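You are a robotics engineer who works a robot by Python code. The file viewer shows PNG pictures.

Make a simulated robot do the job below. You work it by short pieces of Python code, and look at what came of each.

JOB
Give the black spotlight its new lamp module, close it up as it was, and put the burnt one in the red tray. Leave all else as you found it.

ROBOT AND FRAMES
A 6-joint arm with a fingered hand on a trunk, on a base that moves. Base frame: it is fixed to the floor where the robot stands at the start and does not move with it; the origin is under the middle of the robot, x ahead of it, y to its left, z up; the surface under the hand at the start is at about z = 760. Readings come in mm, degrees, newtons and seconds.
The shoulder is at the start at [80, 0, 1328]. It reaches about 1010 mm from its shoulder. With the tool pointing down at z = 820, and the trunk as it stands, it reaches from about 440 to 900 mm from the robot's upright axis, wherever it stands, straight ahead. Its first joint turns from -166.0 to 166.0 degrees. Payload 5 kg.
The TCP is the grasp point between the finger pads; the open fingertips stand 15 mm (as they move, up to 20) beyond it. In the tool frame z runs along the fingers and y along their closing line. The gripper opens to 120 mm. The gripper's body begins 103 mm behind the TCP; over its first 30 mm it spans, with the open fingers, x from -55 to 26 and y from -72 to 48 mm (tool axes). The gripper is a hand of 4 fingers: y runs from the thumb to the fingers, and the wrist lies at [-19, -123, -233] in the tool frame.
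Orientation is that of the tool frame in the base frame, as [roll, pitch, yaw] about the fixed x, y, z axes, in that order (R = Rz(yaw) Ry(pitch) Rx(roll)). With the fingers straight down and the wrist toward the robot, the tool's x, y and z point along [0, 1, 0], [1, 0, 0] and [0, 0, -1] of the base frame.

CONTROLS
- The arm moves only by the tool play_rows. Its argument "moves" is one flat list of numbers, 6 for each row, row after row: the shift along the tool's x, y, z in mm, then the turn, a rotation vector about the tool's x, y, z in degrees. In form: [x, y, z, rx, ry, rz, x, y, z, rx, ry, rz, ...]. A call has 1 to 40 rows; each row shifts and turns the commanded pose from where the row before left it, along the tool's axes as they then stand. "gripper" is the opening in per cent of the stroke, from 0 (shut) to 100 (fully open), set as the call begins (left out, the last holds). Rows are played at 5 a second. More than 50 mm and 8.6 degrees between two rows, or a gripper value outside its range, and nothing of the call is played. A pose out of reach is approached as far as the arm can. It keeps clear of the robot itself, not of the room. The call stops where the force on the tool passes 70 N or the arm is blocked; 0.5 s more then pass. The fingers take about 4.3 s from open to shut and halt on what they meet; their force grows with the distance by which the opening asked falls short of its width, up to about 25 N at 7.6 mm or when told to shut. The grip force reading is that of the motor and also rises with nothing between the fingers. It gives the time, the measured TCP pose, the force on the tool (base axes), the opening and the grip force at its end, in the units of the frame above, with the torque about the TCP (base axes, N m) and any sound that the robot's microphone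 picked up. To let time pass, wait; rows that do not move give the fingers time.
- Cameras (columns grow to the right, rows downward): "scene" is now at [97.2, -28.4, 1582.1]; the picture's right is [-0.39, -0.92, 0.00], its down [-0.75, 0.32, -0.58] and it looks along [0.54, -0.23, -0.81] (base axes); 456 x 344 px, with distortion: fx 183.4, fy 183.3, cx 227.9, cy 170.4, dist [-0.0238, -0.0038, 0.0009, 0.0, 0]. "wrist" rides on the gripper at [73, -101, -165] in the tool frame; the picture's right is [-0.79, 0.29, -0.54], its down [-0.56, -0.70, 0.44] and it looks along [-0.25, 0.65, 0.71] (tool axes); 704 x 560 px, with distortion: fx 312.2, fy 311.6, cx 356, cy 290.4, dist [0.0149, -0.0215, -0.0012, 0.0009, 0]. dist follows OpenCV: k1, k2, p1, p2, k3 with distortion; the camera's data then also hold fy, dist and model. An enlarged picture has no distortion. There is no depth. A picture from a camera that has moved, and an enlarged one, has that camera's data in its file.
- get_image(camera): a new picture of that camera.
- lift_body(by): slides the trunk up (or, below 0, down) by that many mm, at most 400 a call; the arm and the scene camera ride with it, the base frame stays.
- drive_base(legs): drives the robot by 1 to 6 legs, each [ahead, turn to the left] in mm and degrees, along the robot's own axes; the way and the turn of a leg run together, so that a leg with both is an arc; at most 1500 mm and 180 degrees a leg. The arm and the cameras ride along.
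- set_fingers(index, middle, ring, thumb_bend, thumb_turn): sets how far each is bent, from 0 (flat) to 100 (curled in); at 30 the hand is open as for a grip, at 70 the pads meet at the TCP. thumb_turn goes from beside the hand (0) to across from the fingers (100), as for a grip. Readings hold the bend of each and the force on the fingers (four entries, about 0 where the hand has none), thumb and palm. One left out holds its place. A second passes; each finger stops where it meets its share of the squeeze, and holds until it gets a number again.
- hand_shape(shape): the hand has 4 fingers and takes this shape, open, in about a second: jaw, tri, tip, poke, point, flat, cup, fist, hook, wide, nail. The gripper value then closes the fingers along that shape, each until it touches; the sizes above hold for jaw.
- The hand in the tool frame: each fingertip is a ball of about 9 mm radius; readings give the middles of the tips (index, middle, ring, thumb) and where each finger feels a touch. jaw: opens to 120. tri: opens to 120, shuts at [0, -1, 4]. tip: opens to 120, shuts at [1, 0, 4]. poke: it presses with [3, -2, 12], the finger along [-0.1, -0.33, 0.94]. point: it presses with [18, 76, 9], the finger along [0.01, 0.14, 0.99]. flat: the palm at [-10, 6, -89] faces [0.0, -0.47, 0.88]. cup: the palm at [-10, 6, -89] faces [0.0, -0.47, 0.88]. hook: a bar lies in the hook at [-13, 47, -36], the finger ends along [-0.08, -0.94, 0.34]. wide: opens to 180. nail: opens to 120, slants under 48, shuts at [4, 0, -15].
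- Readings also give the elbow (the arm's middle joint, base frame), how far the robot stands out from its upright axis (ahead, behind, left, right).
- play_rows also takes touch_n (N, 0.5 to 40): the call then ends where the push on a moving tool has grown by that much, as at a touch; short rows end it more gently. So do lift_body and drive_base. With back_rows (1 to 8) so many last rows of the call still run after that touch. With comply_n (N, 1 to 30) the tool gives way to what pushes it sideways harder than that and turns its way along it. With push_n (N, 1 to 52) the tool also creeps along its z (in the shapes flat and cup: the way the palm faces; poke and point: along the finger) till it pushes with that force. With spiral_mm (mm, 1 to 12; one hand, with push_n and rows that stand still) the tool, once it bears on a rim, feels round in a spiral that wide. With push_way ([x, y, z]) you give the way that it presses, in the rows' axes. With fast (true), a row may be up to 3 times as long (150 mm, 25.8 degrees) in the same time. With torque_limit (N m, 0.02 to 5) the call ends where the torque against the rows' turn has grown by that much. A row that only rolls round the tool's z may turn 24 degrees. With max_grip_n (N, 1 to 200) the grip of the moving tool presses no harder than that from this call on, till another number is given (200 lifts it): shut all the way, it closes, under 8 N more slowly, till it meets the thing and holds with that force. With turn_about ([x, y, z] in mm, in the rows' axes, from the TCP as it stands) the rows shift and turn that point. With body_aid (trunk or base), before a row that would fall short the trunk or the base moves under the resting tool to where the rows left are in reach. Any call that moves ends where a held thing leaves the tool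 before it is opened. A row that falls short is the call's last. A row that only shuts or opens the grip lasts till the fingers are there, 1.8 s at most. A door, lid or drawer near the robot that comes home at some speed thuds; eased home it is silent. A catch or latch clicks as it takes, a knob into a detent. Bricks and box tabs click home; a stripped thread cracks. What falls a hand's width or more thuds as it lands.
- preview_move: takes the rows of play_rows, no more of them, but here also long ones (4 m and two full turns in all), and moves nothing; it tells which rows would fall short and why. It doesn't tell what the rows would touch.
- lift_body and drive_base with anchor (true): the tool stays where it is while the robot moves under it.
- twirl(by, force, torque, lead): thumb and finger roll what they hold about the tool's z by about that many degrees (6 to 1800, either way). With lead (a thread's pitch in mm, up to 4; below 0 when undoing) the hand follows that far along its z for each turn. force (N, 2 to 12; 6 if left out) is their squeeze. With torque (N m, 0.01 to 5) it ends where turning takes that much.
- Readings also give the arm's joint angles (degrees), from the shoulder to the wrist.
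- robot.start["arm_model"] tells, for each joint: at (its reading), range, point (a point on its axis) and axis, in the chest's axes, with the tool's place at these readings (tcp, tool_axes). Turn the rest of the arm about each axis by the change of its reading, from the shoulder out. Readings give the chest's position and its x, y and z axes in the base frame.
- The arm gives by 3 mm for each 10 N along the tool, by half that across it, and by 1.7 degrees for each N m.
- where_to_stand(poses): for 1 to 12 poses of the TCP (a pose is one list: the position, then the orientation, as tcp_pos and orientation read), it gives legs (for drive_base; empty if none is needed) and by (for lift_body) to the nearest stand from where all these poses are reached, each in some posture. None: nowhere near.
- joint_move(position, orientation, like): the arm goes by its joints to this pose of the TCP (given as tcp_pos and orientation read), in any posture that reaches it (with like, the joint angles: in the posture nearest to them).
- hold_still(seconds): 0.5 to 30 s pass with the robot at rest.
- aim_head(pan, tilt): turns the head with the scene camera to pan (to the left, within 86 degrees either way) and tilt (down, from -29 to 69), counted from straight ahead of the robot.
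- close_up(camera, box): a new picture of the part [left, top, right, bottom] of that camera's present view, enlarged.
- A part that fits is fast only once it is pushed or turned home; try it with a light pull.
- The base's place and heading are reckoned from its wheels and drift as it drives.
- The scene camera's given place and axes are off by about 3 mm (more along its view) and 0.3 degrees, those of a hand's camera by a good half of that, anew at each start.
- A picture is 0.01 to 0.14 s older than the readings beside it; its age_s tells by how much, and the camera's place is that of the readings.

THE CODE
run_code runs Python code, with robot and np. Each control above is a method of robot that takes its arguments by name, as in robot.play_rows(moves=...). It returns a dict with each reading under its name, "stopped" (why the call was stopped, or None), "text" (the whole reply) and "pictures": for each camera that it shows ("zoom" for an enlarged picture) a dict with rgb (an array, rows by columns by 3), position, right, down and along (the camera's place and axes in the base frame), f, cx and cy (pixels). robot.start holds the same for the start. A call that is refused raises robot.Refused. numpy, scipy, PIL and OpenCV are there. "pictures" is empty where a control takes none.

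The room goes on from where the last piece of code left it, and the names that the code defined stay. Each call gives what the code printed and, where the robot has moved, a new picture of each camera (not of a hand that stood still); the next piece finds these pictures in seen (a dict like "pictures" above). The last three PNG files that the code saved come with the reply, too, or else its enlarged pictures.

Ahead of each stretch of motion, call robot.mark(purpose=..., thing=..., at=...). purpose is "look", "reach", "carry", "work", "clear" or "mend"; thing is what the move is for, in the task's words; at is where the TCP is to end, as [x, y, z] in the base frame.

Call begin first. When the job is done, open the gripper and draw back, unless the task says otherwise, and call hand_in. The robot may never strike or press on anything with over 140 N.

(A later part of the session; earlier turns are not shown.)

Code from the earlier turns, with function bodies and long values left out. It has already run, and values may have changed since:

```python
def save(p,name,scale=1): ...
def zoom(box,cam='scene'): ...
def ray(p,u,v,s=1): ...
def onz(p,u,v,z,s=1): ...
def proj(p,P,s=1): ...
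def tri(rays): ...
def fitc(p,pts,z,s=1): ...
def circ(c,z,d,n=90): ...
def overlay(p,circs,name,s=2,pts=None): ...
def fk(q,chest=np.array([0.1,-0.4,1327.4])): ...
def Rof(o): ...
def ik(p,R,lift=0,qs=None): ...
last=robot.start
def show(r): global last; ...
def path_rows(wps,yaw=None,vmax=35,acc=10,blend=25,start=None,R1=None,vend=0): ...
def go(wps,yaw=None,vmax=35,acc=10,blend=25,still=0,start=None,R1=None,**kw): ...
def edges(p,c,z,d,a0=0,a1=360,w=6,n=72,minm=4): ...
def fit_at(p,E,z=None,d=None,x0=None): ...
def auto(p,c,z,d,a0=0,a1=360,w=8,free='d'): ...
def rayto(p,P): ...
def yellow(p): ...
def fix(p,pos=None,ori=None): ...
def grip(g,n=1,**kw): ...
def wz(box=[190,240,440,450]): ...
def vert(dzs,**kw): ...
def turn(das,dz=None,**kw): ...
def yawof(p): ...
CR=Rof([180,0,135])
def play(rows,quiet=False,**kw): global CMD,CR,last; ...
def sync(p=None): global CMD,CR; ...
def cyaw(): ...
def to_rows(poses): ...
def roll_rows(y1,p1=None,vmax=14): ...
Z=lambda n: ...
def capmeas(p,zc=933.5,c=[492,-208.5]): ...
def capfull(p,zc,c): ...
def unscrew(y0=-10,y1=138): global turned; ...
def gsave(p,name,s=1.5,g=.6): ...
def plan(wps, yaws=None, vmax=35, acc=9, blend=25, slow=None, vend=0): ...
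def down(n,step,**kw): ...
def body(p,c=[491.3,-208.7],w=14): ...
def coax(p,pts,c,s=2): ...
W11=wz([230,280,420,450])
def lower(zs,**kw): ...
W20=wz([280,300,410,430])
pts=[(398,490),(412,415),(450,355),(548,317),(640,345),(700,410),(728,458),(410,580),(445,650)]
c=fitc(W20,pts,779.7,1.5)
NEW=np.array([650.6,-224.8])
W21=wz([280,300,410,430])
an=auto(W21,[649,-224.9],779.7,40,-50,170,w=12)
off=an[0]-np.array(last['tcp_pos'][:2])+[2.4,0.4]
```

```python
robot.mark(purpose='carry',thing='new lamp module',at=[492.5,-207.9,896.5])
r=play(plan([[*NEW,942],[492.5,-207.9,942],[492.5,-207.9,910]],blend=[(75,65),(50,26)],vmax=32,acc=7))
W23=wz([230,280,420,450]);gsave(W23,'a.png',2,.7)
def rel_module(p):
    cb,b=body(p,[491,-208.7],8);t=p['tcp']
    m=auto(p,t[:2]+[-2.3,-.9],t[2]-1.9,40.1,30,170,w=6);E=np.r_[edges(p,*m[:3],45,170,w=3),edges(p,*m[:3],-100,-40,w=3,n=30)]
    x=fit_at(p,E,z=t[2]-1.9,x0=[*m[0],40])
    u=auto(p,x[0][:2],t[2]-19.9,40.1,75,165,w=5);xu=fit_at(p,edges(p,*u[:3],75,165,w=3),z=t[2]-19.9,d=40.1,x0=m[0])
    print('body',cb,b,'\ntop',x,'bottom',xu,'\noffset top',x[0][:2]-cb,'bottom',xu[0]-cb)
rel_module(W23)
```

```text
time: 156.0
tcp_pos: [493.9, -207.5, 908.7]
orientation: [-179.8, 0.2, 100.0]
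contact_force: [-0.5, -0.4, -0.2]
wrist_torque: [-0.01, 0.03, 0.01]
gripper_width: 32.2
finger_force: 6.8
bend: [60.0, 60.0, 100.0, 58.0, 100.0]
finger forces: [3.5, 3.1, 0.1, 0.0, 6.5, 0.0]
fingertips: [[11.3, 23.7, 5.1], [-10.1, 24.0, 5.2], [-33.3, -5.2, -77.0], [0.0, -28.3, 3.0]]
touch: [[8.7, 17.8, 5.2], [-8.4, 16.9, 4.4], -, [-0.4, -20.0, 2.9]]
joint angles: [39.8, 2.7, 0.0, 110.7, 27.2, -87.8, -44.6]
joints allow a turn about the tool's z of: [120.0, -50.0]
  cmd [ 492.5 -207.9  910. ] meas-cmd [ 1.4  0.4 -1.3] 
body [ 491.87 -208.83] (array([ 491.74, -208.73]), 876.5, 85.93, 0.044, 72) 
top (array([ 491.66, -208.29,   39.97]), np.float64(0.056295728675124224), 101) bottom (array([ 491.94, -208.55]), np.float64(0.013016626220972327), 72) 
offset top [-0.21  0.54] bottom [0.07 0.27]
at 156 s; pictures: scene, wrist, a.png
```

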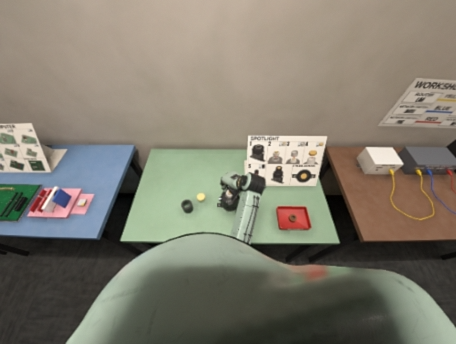

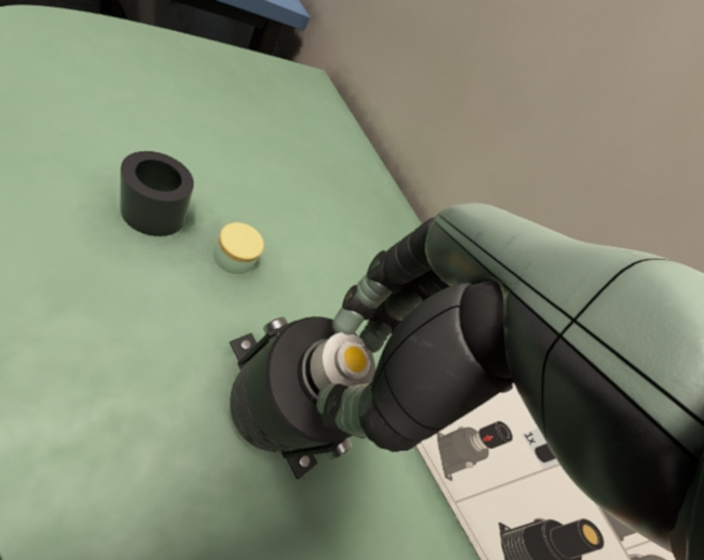

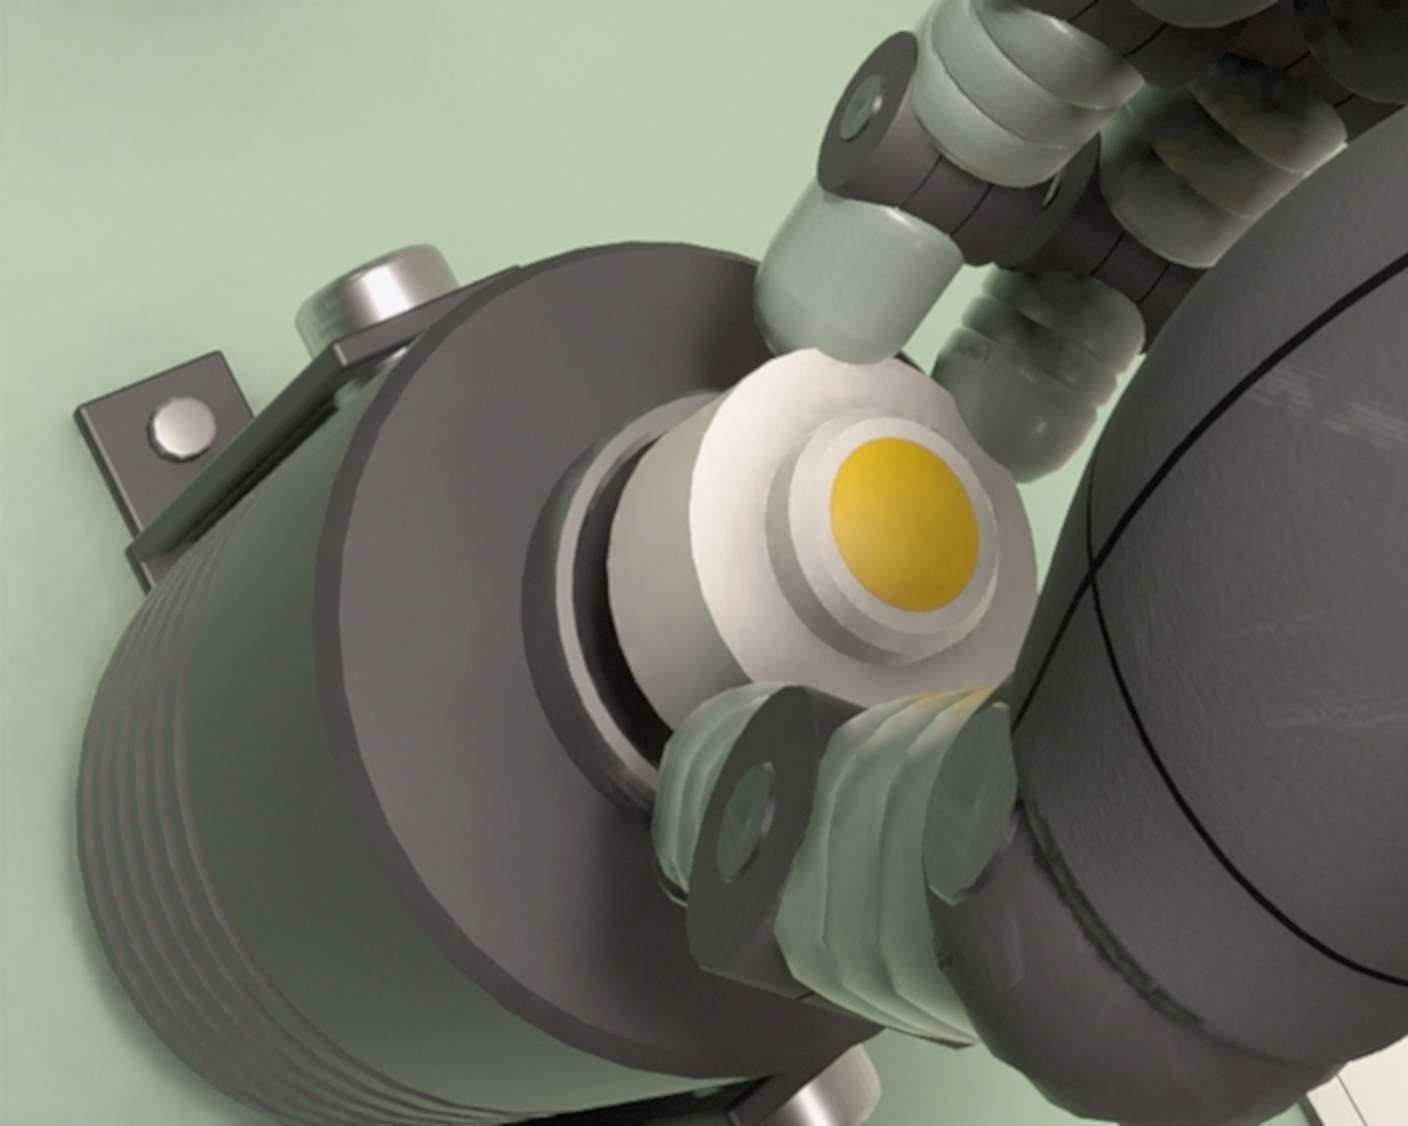

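```python
r=play(to_rows([([492.5,-208.2,z],CR) for z in (908,905.5,903,901,899,897.5,896.2,895,893.8,892.6)]),touch_n=3)
W24=wz([230,280,420,450]);gsave(W24,'a.png',2,.7)
try: rel_module(W24)
except Exception as e: print(e)
```

```text
time: 158.3
tcp_pos: [493.6, -208.3, 897.1]
orientation: [-179.9, 0.3, 100.0]
contact_force: [-0.3, 0.4, 1.1]
wrist_torque: [0.01, -0.06, 0.0]
gripper_width: 32.4
finger_force: 6.8
shape: tri
bend: [60.0, 60.0, 100.0, 58.0, 100.0]
finger forces: [3.5, 4.5, 0.0, 0.0, 6.6, 0.0]
fingertips: [[11.3, 23.7, 5.1], [-10.1, 24.0, 5.2], [-33.3, -5.2, -77.0], [0.0, -28.3, 3.0]]
touch: [[8.9, 17.5, 4.0], [-9.4, 17.8, 6.6], -, [0.1, -19.3, 2.8]]
joint angles: [39.9, 2.3, 0.0, 109.0, 27.3, -85.9, -45.7]
elbow: [123.6, -33.0, 1042.2]
joints allow a turn about the tool's z of: [130.0, -60.0]
trunk travel left (down, up): [-727.0, 113.0]
robot x, y, heading: [1.6, -2.1, 0.1]
stands out: [567.0, 296.0, 338.0, 338.0]
chest position: [-0.2, -0.8, 1447.9]
chest axes: [[1.0, 0.0, -0.0001], [0.0, 1.0, 0.0], [0.0001, 0.0, 1.0]]
head pan, tilt: [-22.9, 54.3]
stopped in row 9: the force on the tool changed by as much as was asked; the commanded pose now lies on the row's line, as far along as the tool got
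  cmd [ 492.5 -208.2  892.6] meas-cmd [ 1.1 -0.1  4.5] STOPPED
body [ 491.65 -209.31] (array([ 491.71, -209.37]), 876.5, 86.36, 0.047, 69) 
top (array([ 491.38, -209.2 ,   40.26]), np.float64(0.04642037873458449), 101) bottom (array([ 492.36, -208.68]), np.float64(0.14670823506437713), 72) 
offset top [-0.27  0.11] bottom [0.71 0.63]
at 158 s; pictures: scene, wrist, a.png
```

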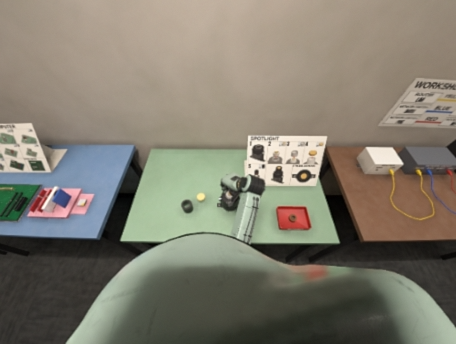

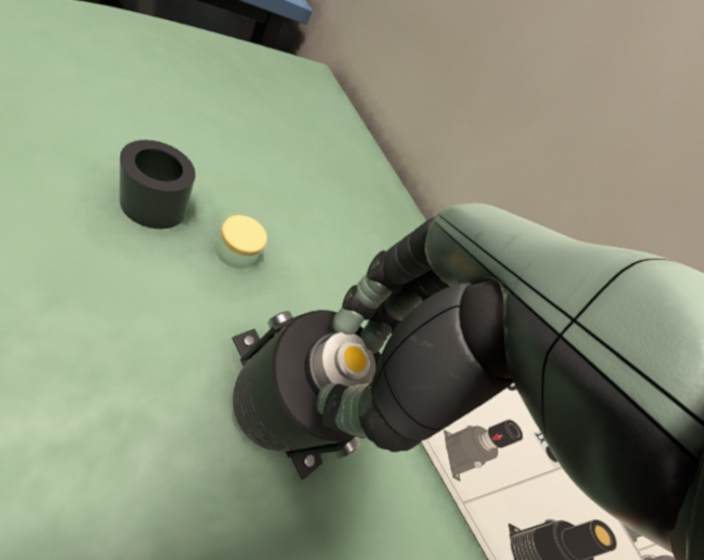

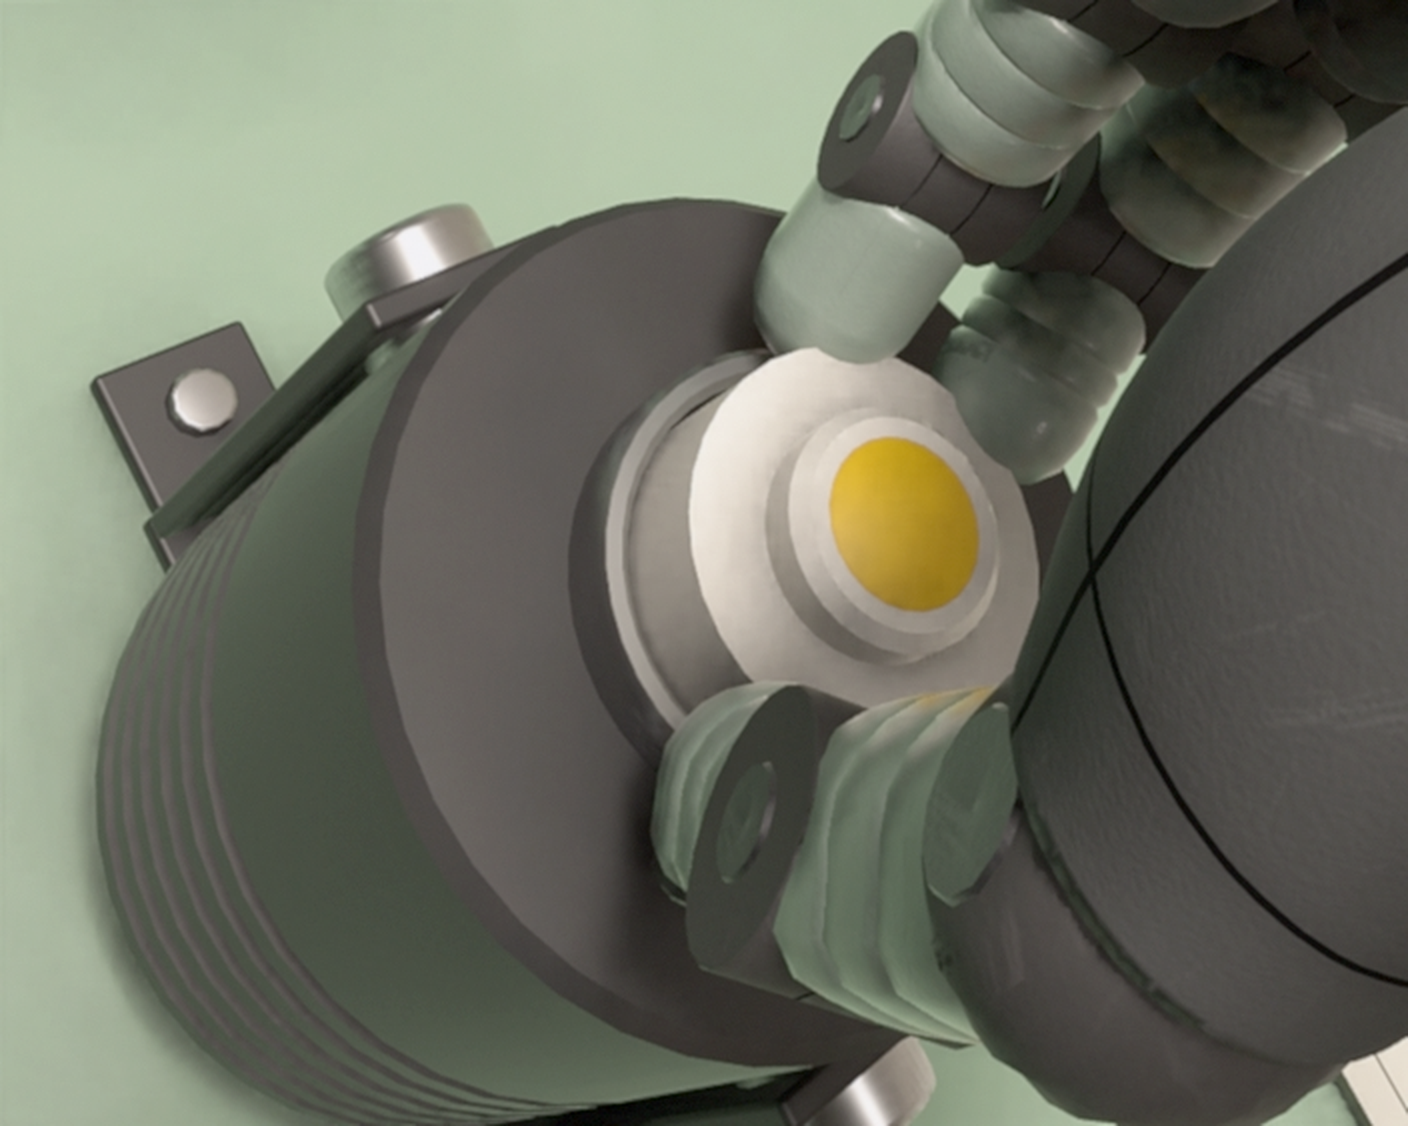

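```python
CMD=np.array([492.5,-208.2,897.0])
robot.mark(purpose='clear',thing='new lamp module',at=[492.5,-208.2,935])
play(Z(3),gripper=48,quiet=True)
W25=wz([230,280,420,450]);gsave(W25,'a.png',1.5,.7);cb=body(W25,[491.5,-209.2],6)[0];print(cb,auto(W25,cb,894.5,40.1,-100,170,w=6))
if last['gripper_width']>52:
    robot.mark(purpose='reach',thing='reflector ring with the lens',at=[590,-75,779.3])
    r=play(plan([[492.5,-208.2,945],[589.7,-74.6,945],[589.7,-74.6,822]],blend=[(28,45),(55,70)],vmax=34,acc=8),gripper=52)
    W26=wz([230,280,420,450]);gsave(W26,'b.png',1.5,.8)
    S7=zoom([216,182,244,206]);save(S7,'c.png',2)
    try: print(auto(W26,[587.4,-74.3],795.7,45,-20,160,w=12))
    except Exception as e: print(e)
```

```text
time: 160.1|tcp_pos: [493.5, -208.3, 897.0]|orientation: [-179.8, 0.3, 100.0]|contact_force: [-0.2, -0.2, 0.0]|mean force: [0.23, 0.02, 0.28]|wrist_torque: [0.01, 0.0, 0.02]|gripper_width: 57.5|finger_force: 0.1|finger forces: [0.1, 0.0, 0.1, 0.0, 0.0, 0.0]
  cmd [ 492.5 -208.2  897. ] meas-cmd [ 1.  -0.1  0. ] 
[ 491.65 -209.25] (array([ 491.14, -209.17]), 894.5, 40.39, 0.025, 72)
time: 163.1
tcp_pos: [590.4, -74.6, 822.0]
orientation: [-179.8, 0.2, 100.0]
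contact_force: [0.3, -0.1, -0.5]
wrist_torque: [0.02, 0.0, 0.01]
gripper_width: 61.3
finger_force: 0.0
bend: [49.0, 49.0, 95.0, 50.0, 100.0]
finger forces: [0.1, 0.0, 0.0, 0.0, 0.0, 0.0]
fingertips: [[10.6, 40.6, 4.7], [-11.2, 39.9, 5.2], [-33.0, -9.4, -66.8], [0.2, -41.3, 3.5]]
joint angles: [16.2, 4.2, 0.0, 94.0, 16.8, -65.3, -28.8]
joints allow a turn about the tool's z of: [180.0, -150.0]
  cmd [589.7 -74.6 822. ] meas-cmd [ 0.7  0.  -0. ] 
(array([588.56, -74.97]), 795.7, 45.47, 0.009, 72)
at 163 s; pictures: scene, wrist, a.png, b.png, c.png
```

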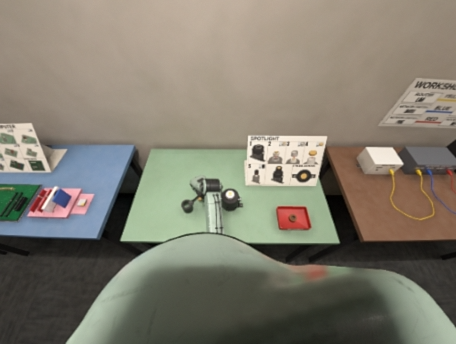

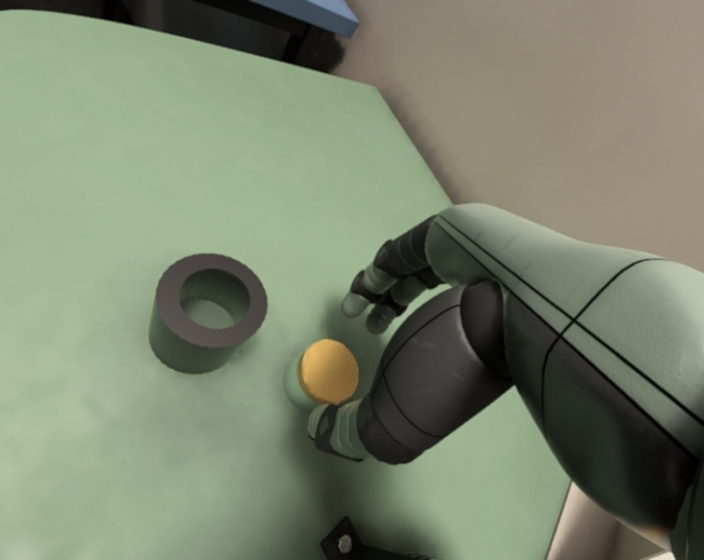

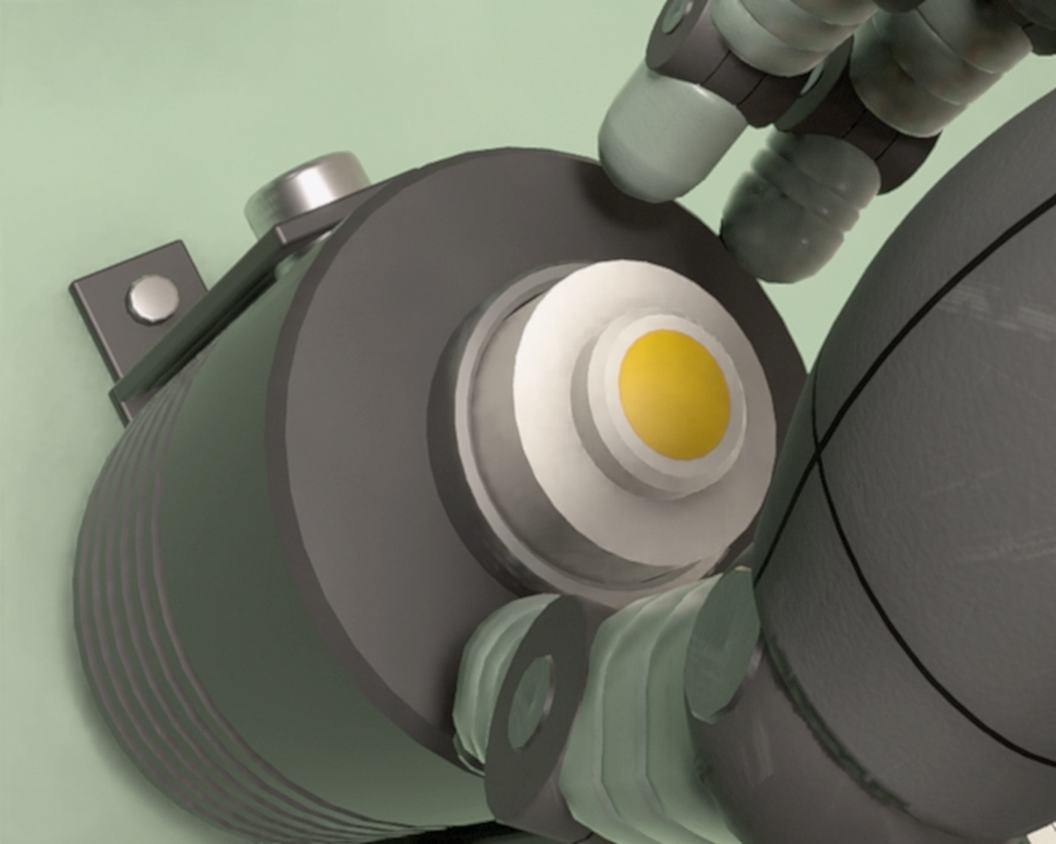

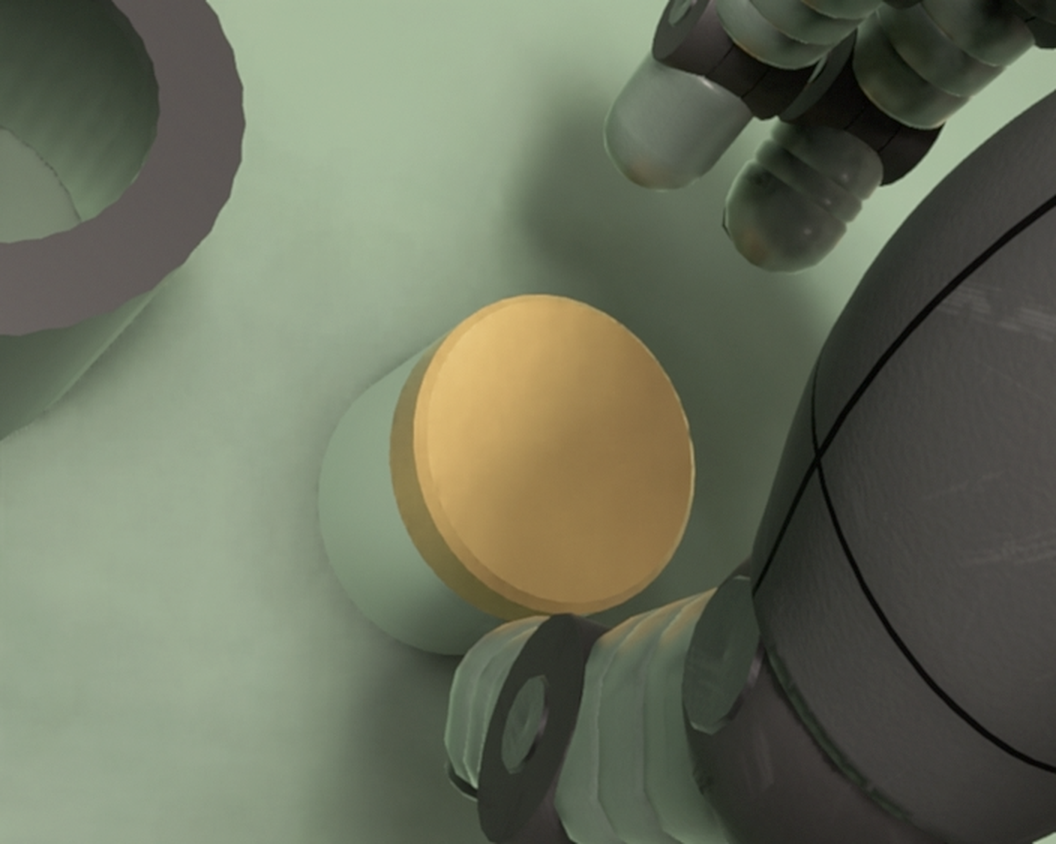

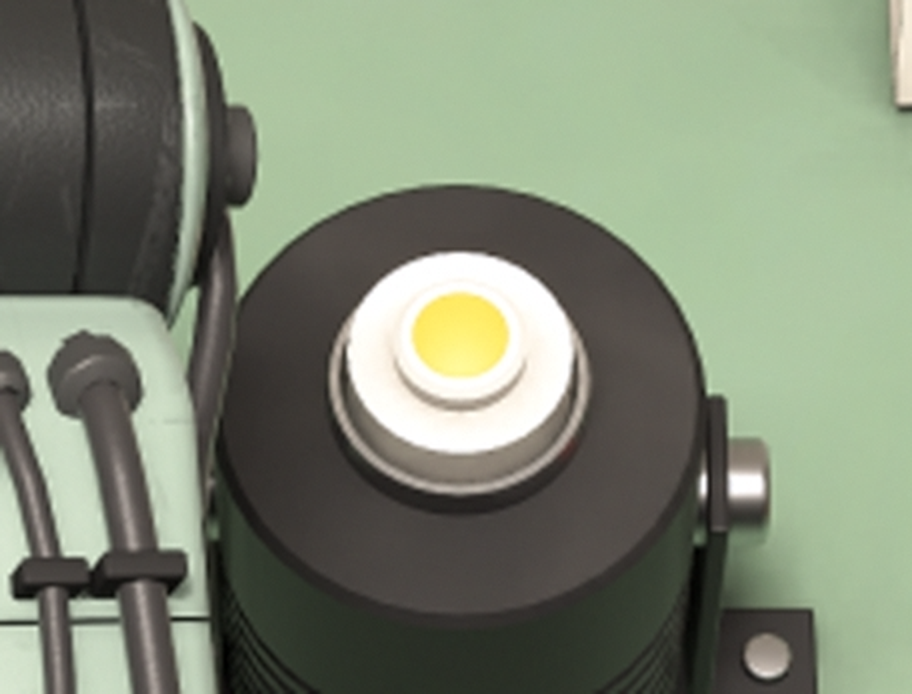

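```python
r=play(plan([[590,-74.6,779.6]],vmax=18,acc=6),gripper=48,quiet=True)
W27=wz([230,280,420,450]);an=auto(W27,[588,-74.6],795.7,45,-20,160,w=10);print(an)
off=an[0]-np.array(last['tcp_pos'][:2])+[3,0.2];print(off)
if np.linalg.norm(off)<2 and an[4]>40:
    r=play(Z(4),gripper=0,max_grip_n=7)
    W28=wz([230,280,420,450]);gsave(W28,'a.png',1.5,.8);print(auto(W28,an[0],795.7,45,-20,160,w=8))
```

```text
time: 164.6|tcp_pos: [590.0, -74.4, 777.5]|orientation: [-179.7, 0.2, 100.0]|contact_force: [0.0, 0.5, -0.1]|wrist_torque: [0.04, -0.02, 0.01]|gripper_width: 57.8|finger_force: 0.1|finger forces: [0.0, 0.0, 0.1, 0.1, 0.0, 0.0]
  cmd [590.  -74.6 779.6] meas-cmd [ 0.   0.2 -2.1] 
(array([587.42, -74.08]), 795.7, 45.06, 0.043, 72)
[0.42 0.52]
time: 166.9
tcp_pos: [590.1, -74.4, 777.9]
orientation: [-179.8, 0.3, 100.0]
contact_force: [0.4, -0.8, -0.3]
mean force: [-0.13, -0.04, -0.02]
wrist_torque: [-0.02, 0.01, 0.01]
gripper_width: 37.0
finger_force: 6.2
bend: [58.0, 59.0, 100.0, 56.0, 100.0]
finger forces: [3.6, 1.8, 0.0, 0.0, 5.4, 0.0]
fingertips: [[11.4, 25.9, 6.0], [-11.0, 25.2, 3.0], [-33.4, -6.6, -75.9], [0.2, -30.5, 3.6]]
touch: [[9.7, 18.5, 5.3], [-9.2, 19.2, 4.1], -, [1.0, -24.3, 4.0]]
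joint angles: [16.2, 4.4, 0.0, 86.7, 17.9, -58.4, -31.2]
joints allow a turn about the tool's z of: [160.0, -110.0]
  cmd [590.  -74.6 779.6] meas-cmd [ 0.1  0.2 -1.7] 
(array([586.29, -74.37]), 795.7, 45.21, 0.045, 72)
at 167 s; pictures: scene, wrist, a.png
```

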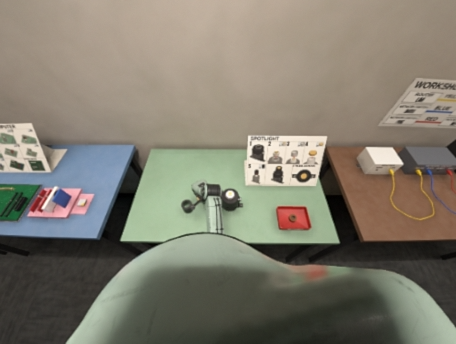

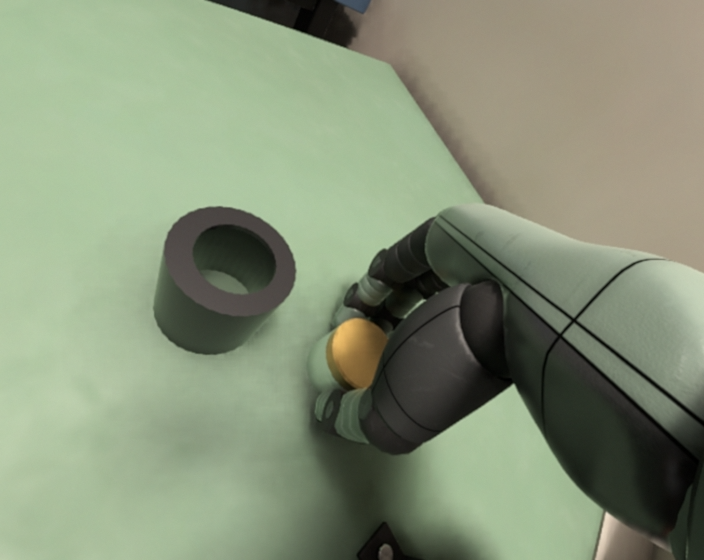

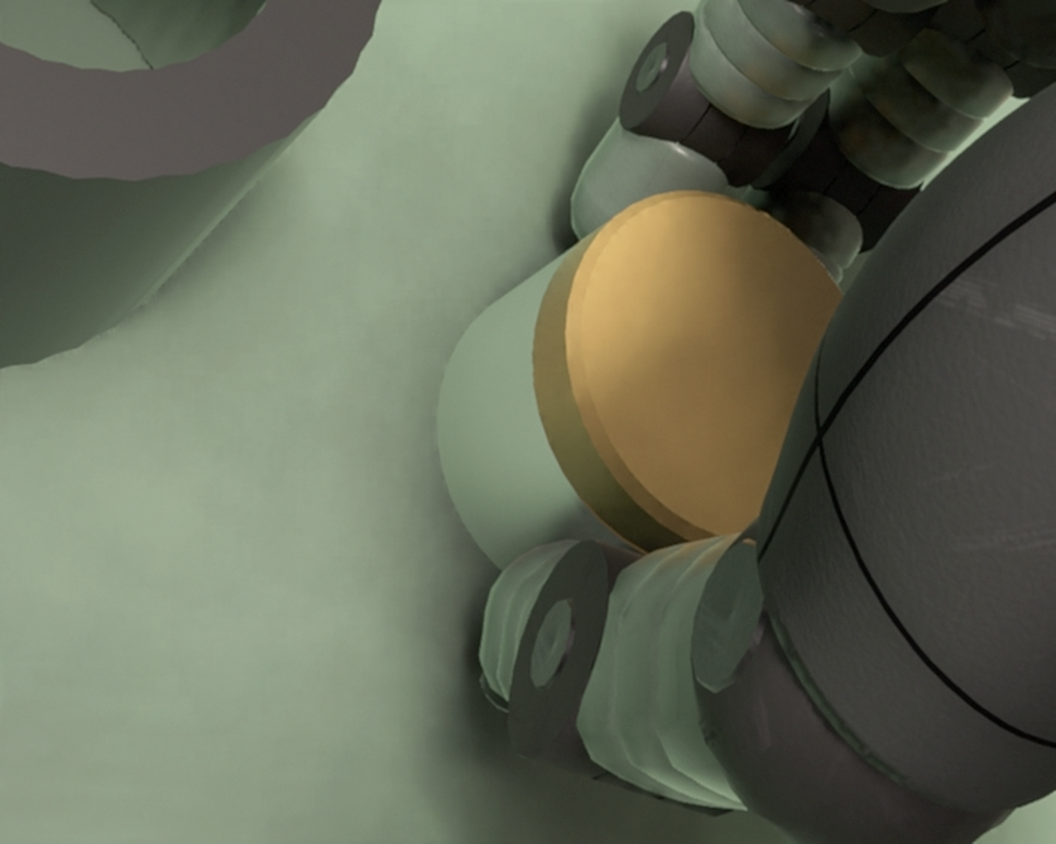

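```python
robot.mark(purpose='carry',thing='reflector ring with the lens',at=[493.5,-208.7,911])
r=play(plan([[590,-74.6,955],[493.5,-208.7,955],[493.5,-208.7,923]],blend=[(80,55),(50,26)],vmax=28,acc=6))
W29=wz([230,280,420,450]);gsave(W29,'a.png',2,.7)
def rel_ring(p,top=17.8,bot=-16.2):
    cb,b=body(p,[491.3,-208.8],8);t=p['tcp']
    m=auto(p,t[:2]+[-3.6,0],t[2]+top,45,-20,160,w=8)
    u=auto(p,m[0],t[2]+bot,45,75,165,w=5);xu=fit_at(p,edges(p,*u[:3],75,165,w=3),z=t[2]+bot,d=45,x0=m[0])
    print('body',cb,b,'\ntop',m,'bottom',xu,'\noffset top',m[0]-cb,'bottom',xu[0]-cb)
rel_ring(W29);print('original');rel_ring(W11,929-911.9,895-911.9)
```

```text
time: 170.7
tcp_pos: [493.3, -208.0, 922.6]
orientation: [-179.8, 0.2, 100.0]
contact_force: [-0.2, 0.2, -1.3]
wrist_torque: [0.01, 0.0, 0.01]
gripper_width: 37.7
finger_force: 7.3
bend: [58.0, 59.0, 100.0, 55.0, 100.0]
finger forces: [4.3, 2.3, 0.0, 0.1, 6.5, 0.1]
fingertips: [[11.4, 25.9, 6.0], [-11.0, 25.2, 3.0], [-33.5, -5.1, -78.3], [0.7, -31.3, 3.2]]
touch: [[9.9, 18.9, 5.8], [-8.7, 19.2, 3.5], -, [1.0, -23.5, 2.7]]
joint angles: [39.9, 3.5, 0.0, 112.1, 27.2, -89.8, -43.7]
joints allow a turn about the tool's z of: [120.0, -50.0]
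  cmd [ 493.5 -208.7  923. ] meas-cmd [-0.2  0.7 -0.4] 
body [ 491.06 -208.85] (array([ 491.06, -208.86]), 876.5, 86.22, 0.047, 72) 
top (array([ 490.05, -207.32]), 940.4, 44.86, 0.087, 72) bottom (array([ 489.65, -208.19]), np.float64(0.05147965977900526), 71) 
offset top [-1.    1.52] bottom [-1.41  0.66]
original
body [ 490.42 -208.61] (array([ 490.27, -208.49]), 876.5, 85.88, 0.048, 69) 
top (array([ 489.76, -208.38]), 929.0, 44.85, 0.044, 72) bottom (array([ 489.91, -208.46]), np.float64(0.03185227886864972), 50) 
offset top [-0.66  0.22] bottom [-0.52  0.15]
at 171 s; pictures: scene, wrist, a.png
```

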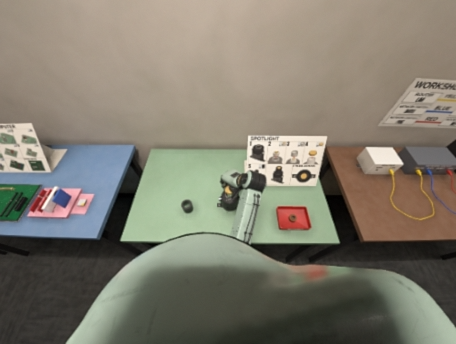

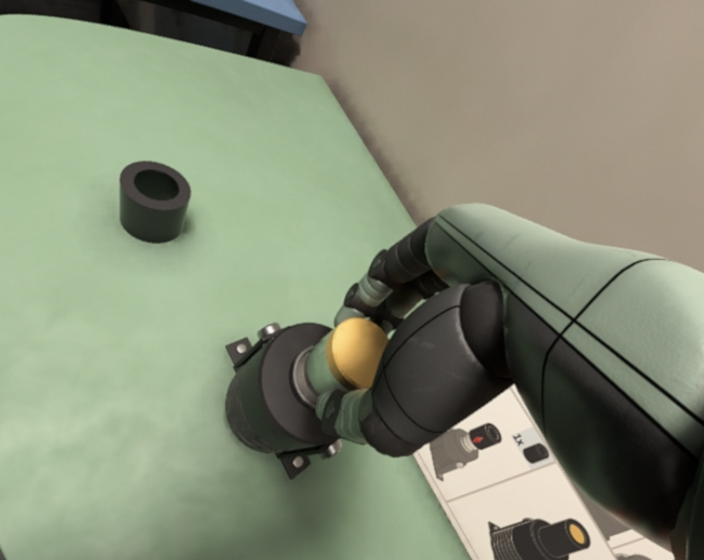

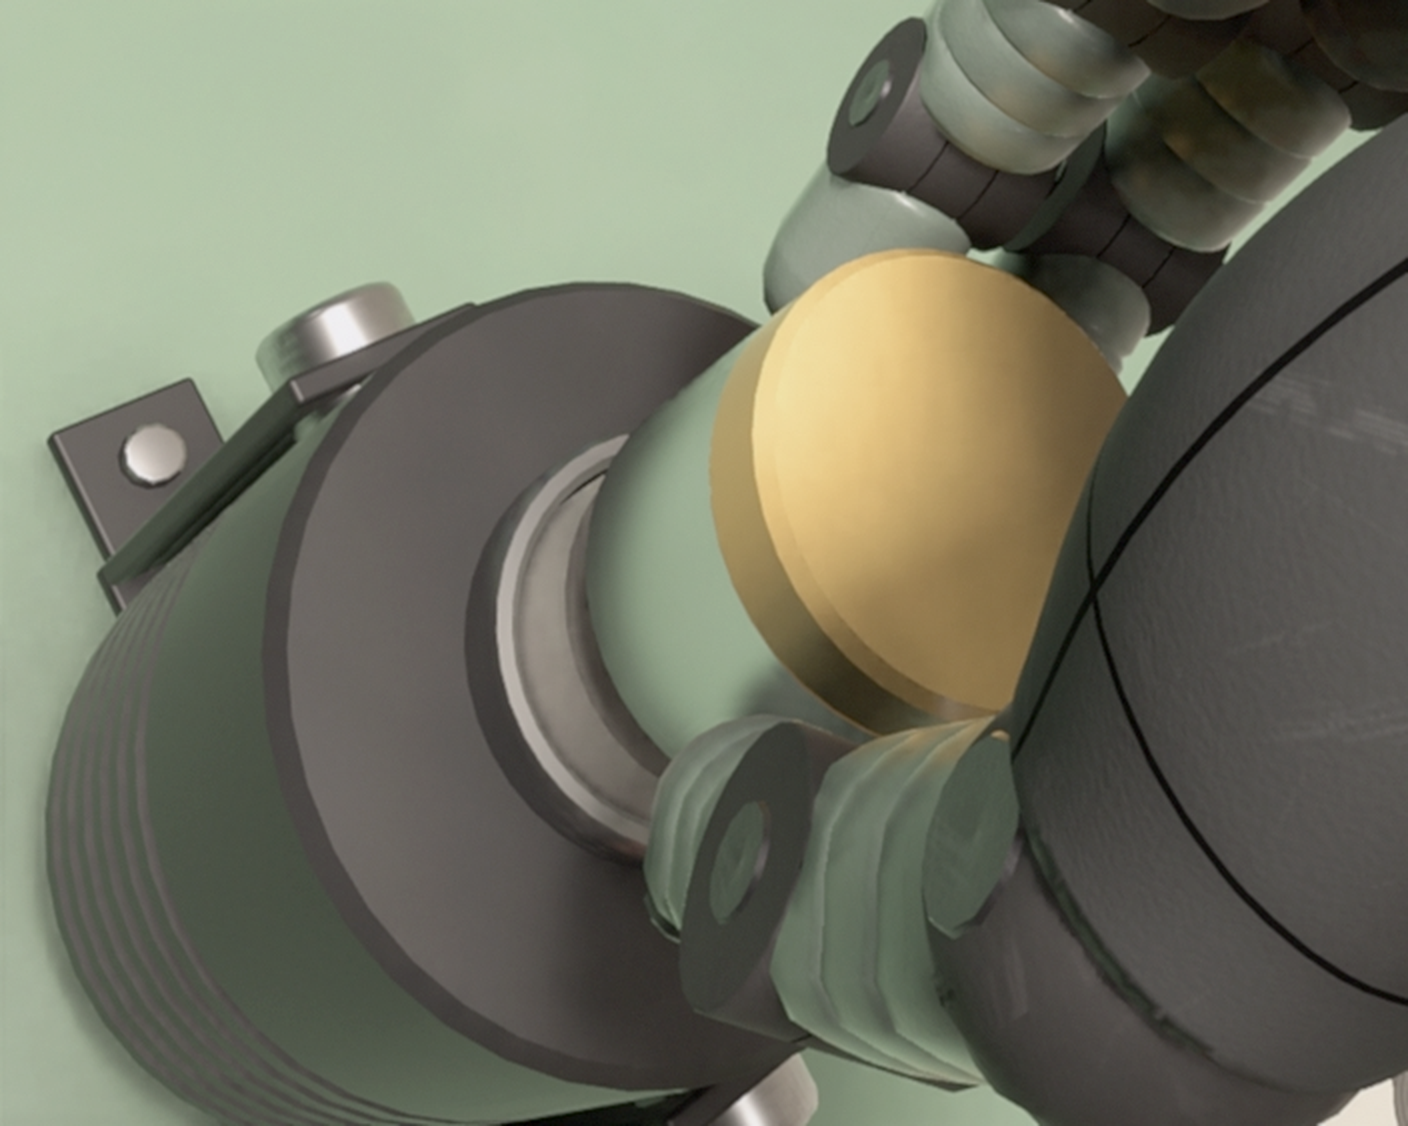

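```python
r=play(to_rows([([494.1,-209.2,z],CR) for z in (921,918.8,916.8,915,913.3,911.8,910.5,909.3,908.1,906.9)]),touch_n=3)
W30=wz([230,280,420,450]);gsave(W30,'a.png',2,.7)
try: rel_ring(W30)
except Exception as e: print(e)
```

```text
time: 173.1
tcp_pos: [495.1, -210.1, 910.6]
orientation: [-179.8, 0.3, 100.0]
contact_force: [0.6, -0.2, 1.2]
wrist_torque: [0.02, -0.02, 0.0]
gripper_width: 38.1
finger_force: 7.1
shape: tri
bend: [59.0, 59.0, 100.0, 55.0, 100.0]
finger forces: [5.1, 1.8, 0.1, 0.0, 7.0, 0.1]
fingertips: [[11.5, 25.0, 5.3], [-11.0, 25.2, 3.0], [-33.5, -5.1, -78.3], [0.7, -31.3, 3.2]]
touch: [[11.0, 19.4, 4.9], [-8.8, 18.2, 3.8], -, [1.6, -24.3, 2.1]]
joint angles: [39.8, 3.2, 0.0, 110.5, 27.2, -88.1, -44.5]
elbow: [126.6, -36.7, 1044.8]
joints allow a turn about the tool's z of: [120.0, -50.0]
trunk travel left (down, up): [-727.0, 113.0]
robot x, y, heading: [1.6, -2.1, 0.1]
stands out: [570.0, 296.0, 338.0, 338.0]
chest position: [-0.4, -0.8, 1447.9]
chest axes: [[1.0, 0.0, 0.0001], [0.0, 1.0, 0.0], [-0.0001, 0.0, 1.0]]
head pan, tilt: [-22.9, 54.3]
stopped in row 9: the force on the tool changed by as much as was asked; the commanded pose now lies on the row's line, as far along as the tool got
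  cmd [ 494.1 -209.2  906.9] meas-cmd [ 1.  -0.9  3.7] STOPPED
body [ 491.47 -209.74] (array([ 491.36, -209.66]), 876.5, 85.97, 0.048, 72) 
top (array([ 491.49, -209.93]), 928.4, 45.3, 0.005, 72) bottom (array([ 491.23, -209.91]), np.float64(0.04659041147997023), 72) 
offset top [ 0.03 -0.2 ] bottom [-0.24 -0.17]
at 173 s; pictures: scene, wrist, a.png
```

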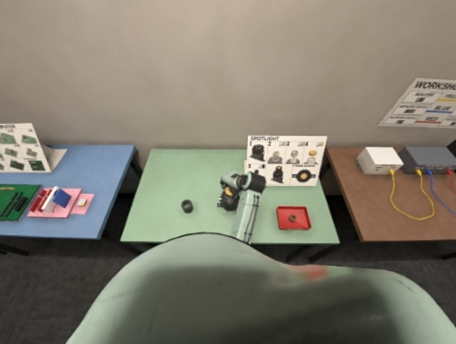

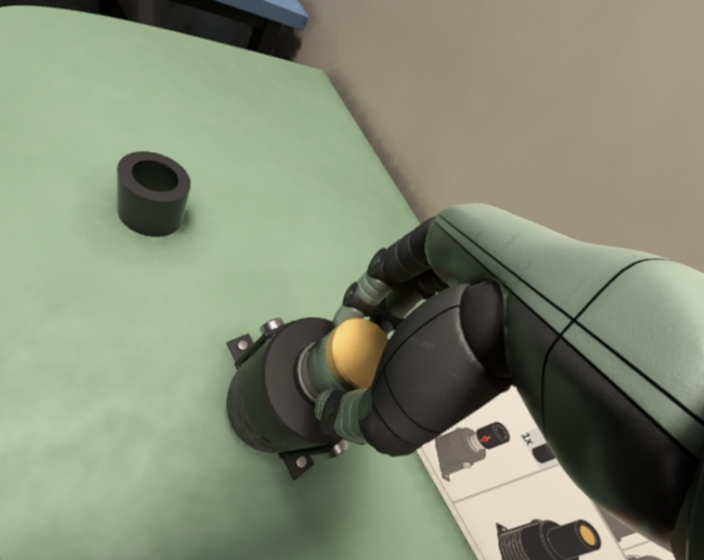

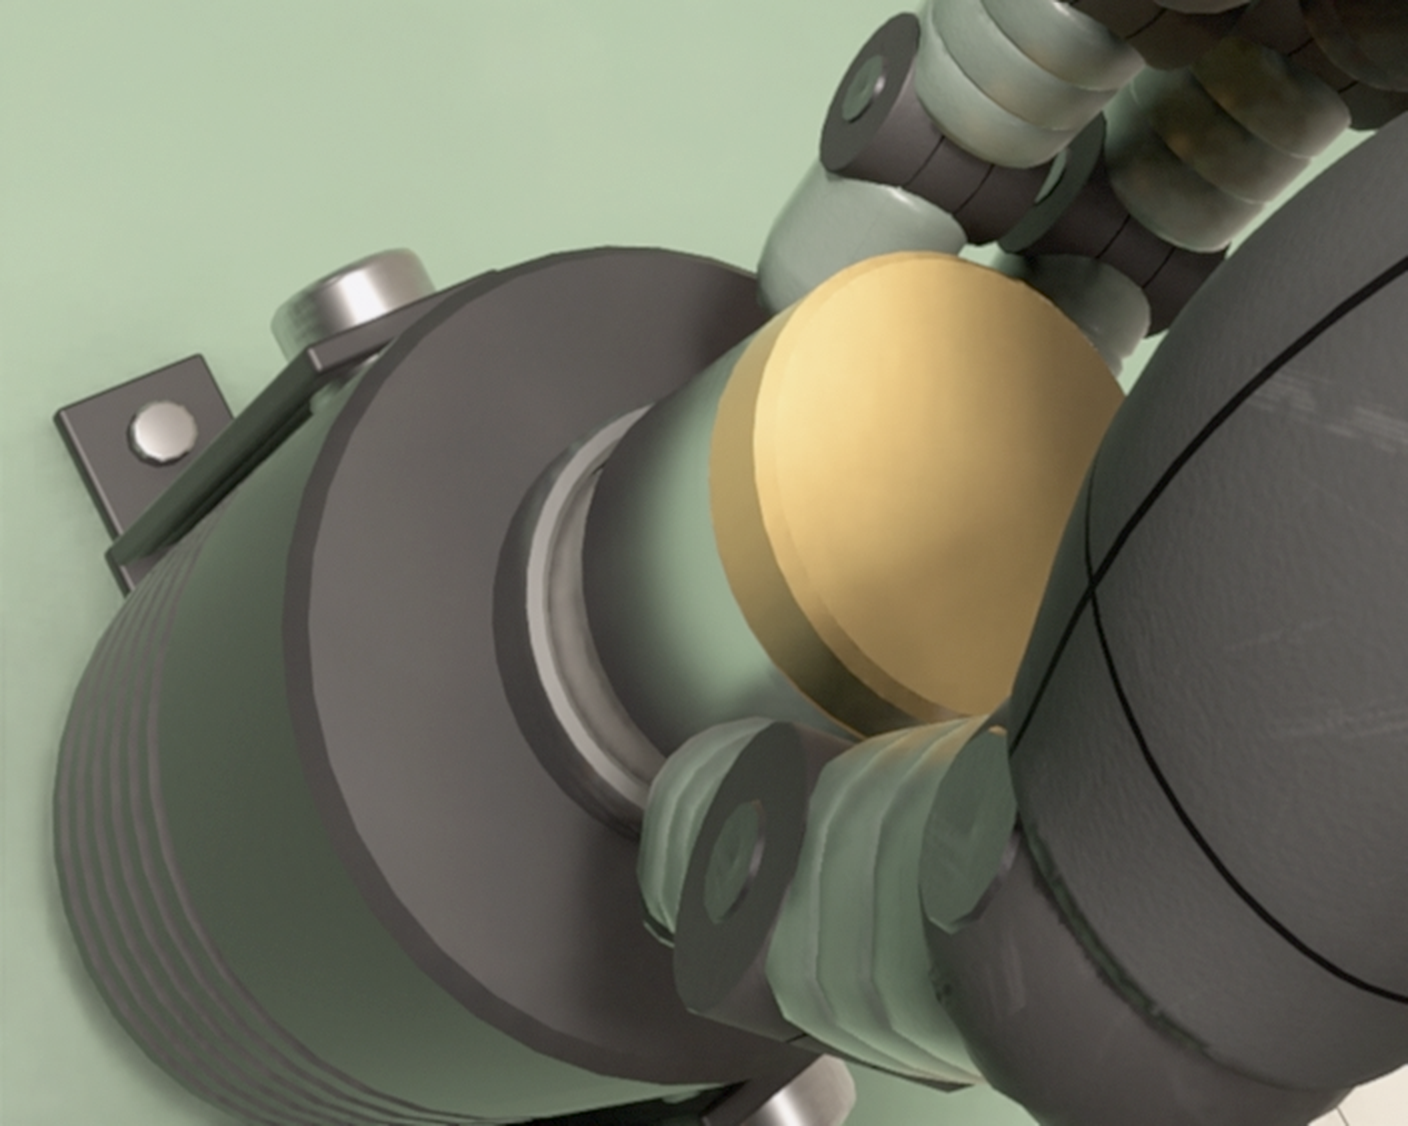

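```python
CMD=np.array([494.1,-209.2,910.6])
robot.mark(purpose='clear',thing='reflector ring with the lens',at=[493,-209,965])
play(Z(3),gripper=62,quiet=True)
W31=wz([230,280,420,450]);rel_ring(W31,929-W31['tcp'][2],895-W31['tcp'][2])
if last['gripper_width']>66:
    robot.mark(purpose='reach',thing='black cap of the spotlight',at=[565.8,9.7,802])
    r=play(plan([[493,-209,980],[565.8,9.7,950],[565.8,9.7,843]],blend=[(30,50),(90,70)],vmax=36,acc=8))
    W32=wz();gsave(W32,'b.png',1.5,.7)
    S8=zoom([212,178,248,212]);save(S8,'c.png',2.5)
    try: print(auto(W32,[564.3,9.5],817.7,57.6,-20,160,w=10))
    except Exception as e: print(e)
```

```text
time: 175.0|tcp_pos: [495.2, -210.1, 910.2]|orientation: [-179.8, 0.3, 100.0]|contact_force: [1.1, -0.5, 0.4]|mean force: [0.15, -0.19, 0.44]|wrist_torque: [0.03, -0.01, 0.0]|gripper_width: 73.2|finger_force: 0.0|finger forces: [0.0, 0.1, 0.0, 0.0, 0.1, 0.0]
  cmd [ 494.1 -209.2  910.6] meas-cmd [ 1.1 -0.9 -0.4] 
body [ 491.48 -209.76] (array([ 491.36, -209.67]), 876.5, 85.94, 0.045, 71) 
top (array([ 491.13, -209.7 ]), 929.0, 44.94, 0.005, 72) bottom (array([ 491.02, -209.86]), np.float64(0.007967874035529121), 72) 
offset top [-0.36  0.06] bottom [-0.46 -0.1 ]
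time: 178.5
tcp_pos: [566.1, 10.1, 843.3]
orientation: [-179.8, 0.3, 100.0]
contact_force: [-0.8, 0.1, 0.4]
wrist_torque: [0.01, -0.03, -0.01]
gripper_width: 73.3
finger_force: 0.1
bend: [45.0, 46.0, 95.0, 46.0, 100.0]
finger forces: [0.0, 0.1, 0.1, 0.0, 0.0, 0.1]
fingertips: [[11.2, 45.9, 4.9], [-11.1, 46.1, 3.8], [-33.4, -9.8, -66.6], [0.5, -47.2, 3.4]]
joint angles: [4.5, -1.3, 0.0, 104.0, 9.3, -67.1, -15.5]
joints allow a turn about the tool's z of: [120.0, -120.0]
  cmd [565.8   9.7 843. ] meas-cmd [0.3 0.4 0.3] 
(array([563.4 ,   9.47]), 817.7, 57.61, 0.073, 69)
at 178 s; pictures: scene, wrist, b.png, c.png
```

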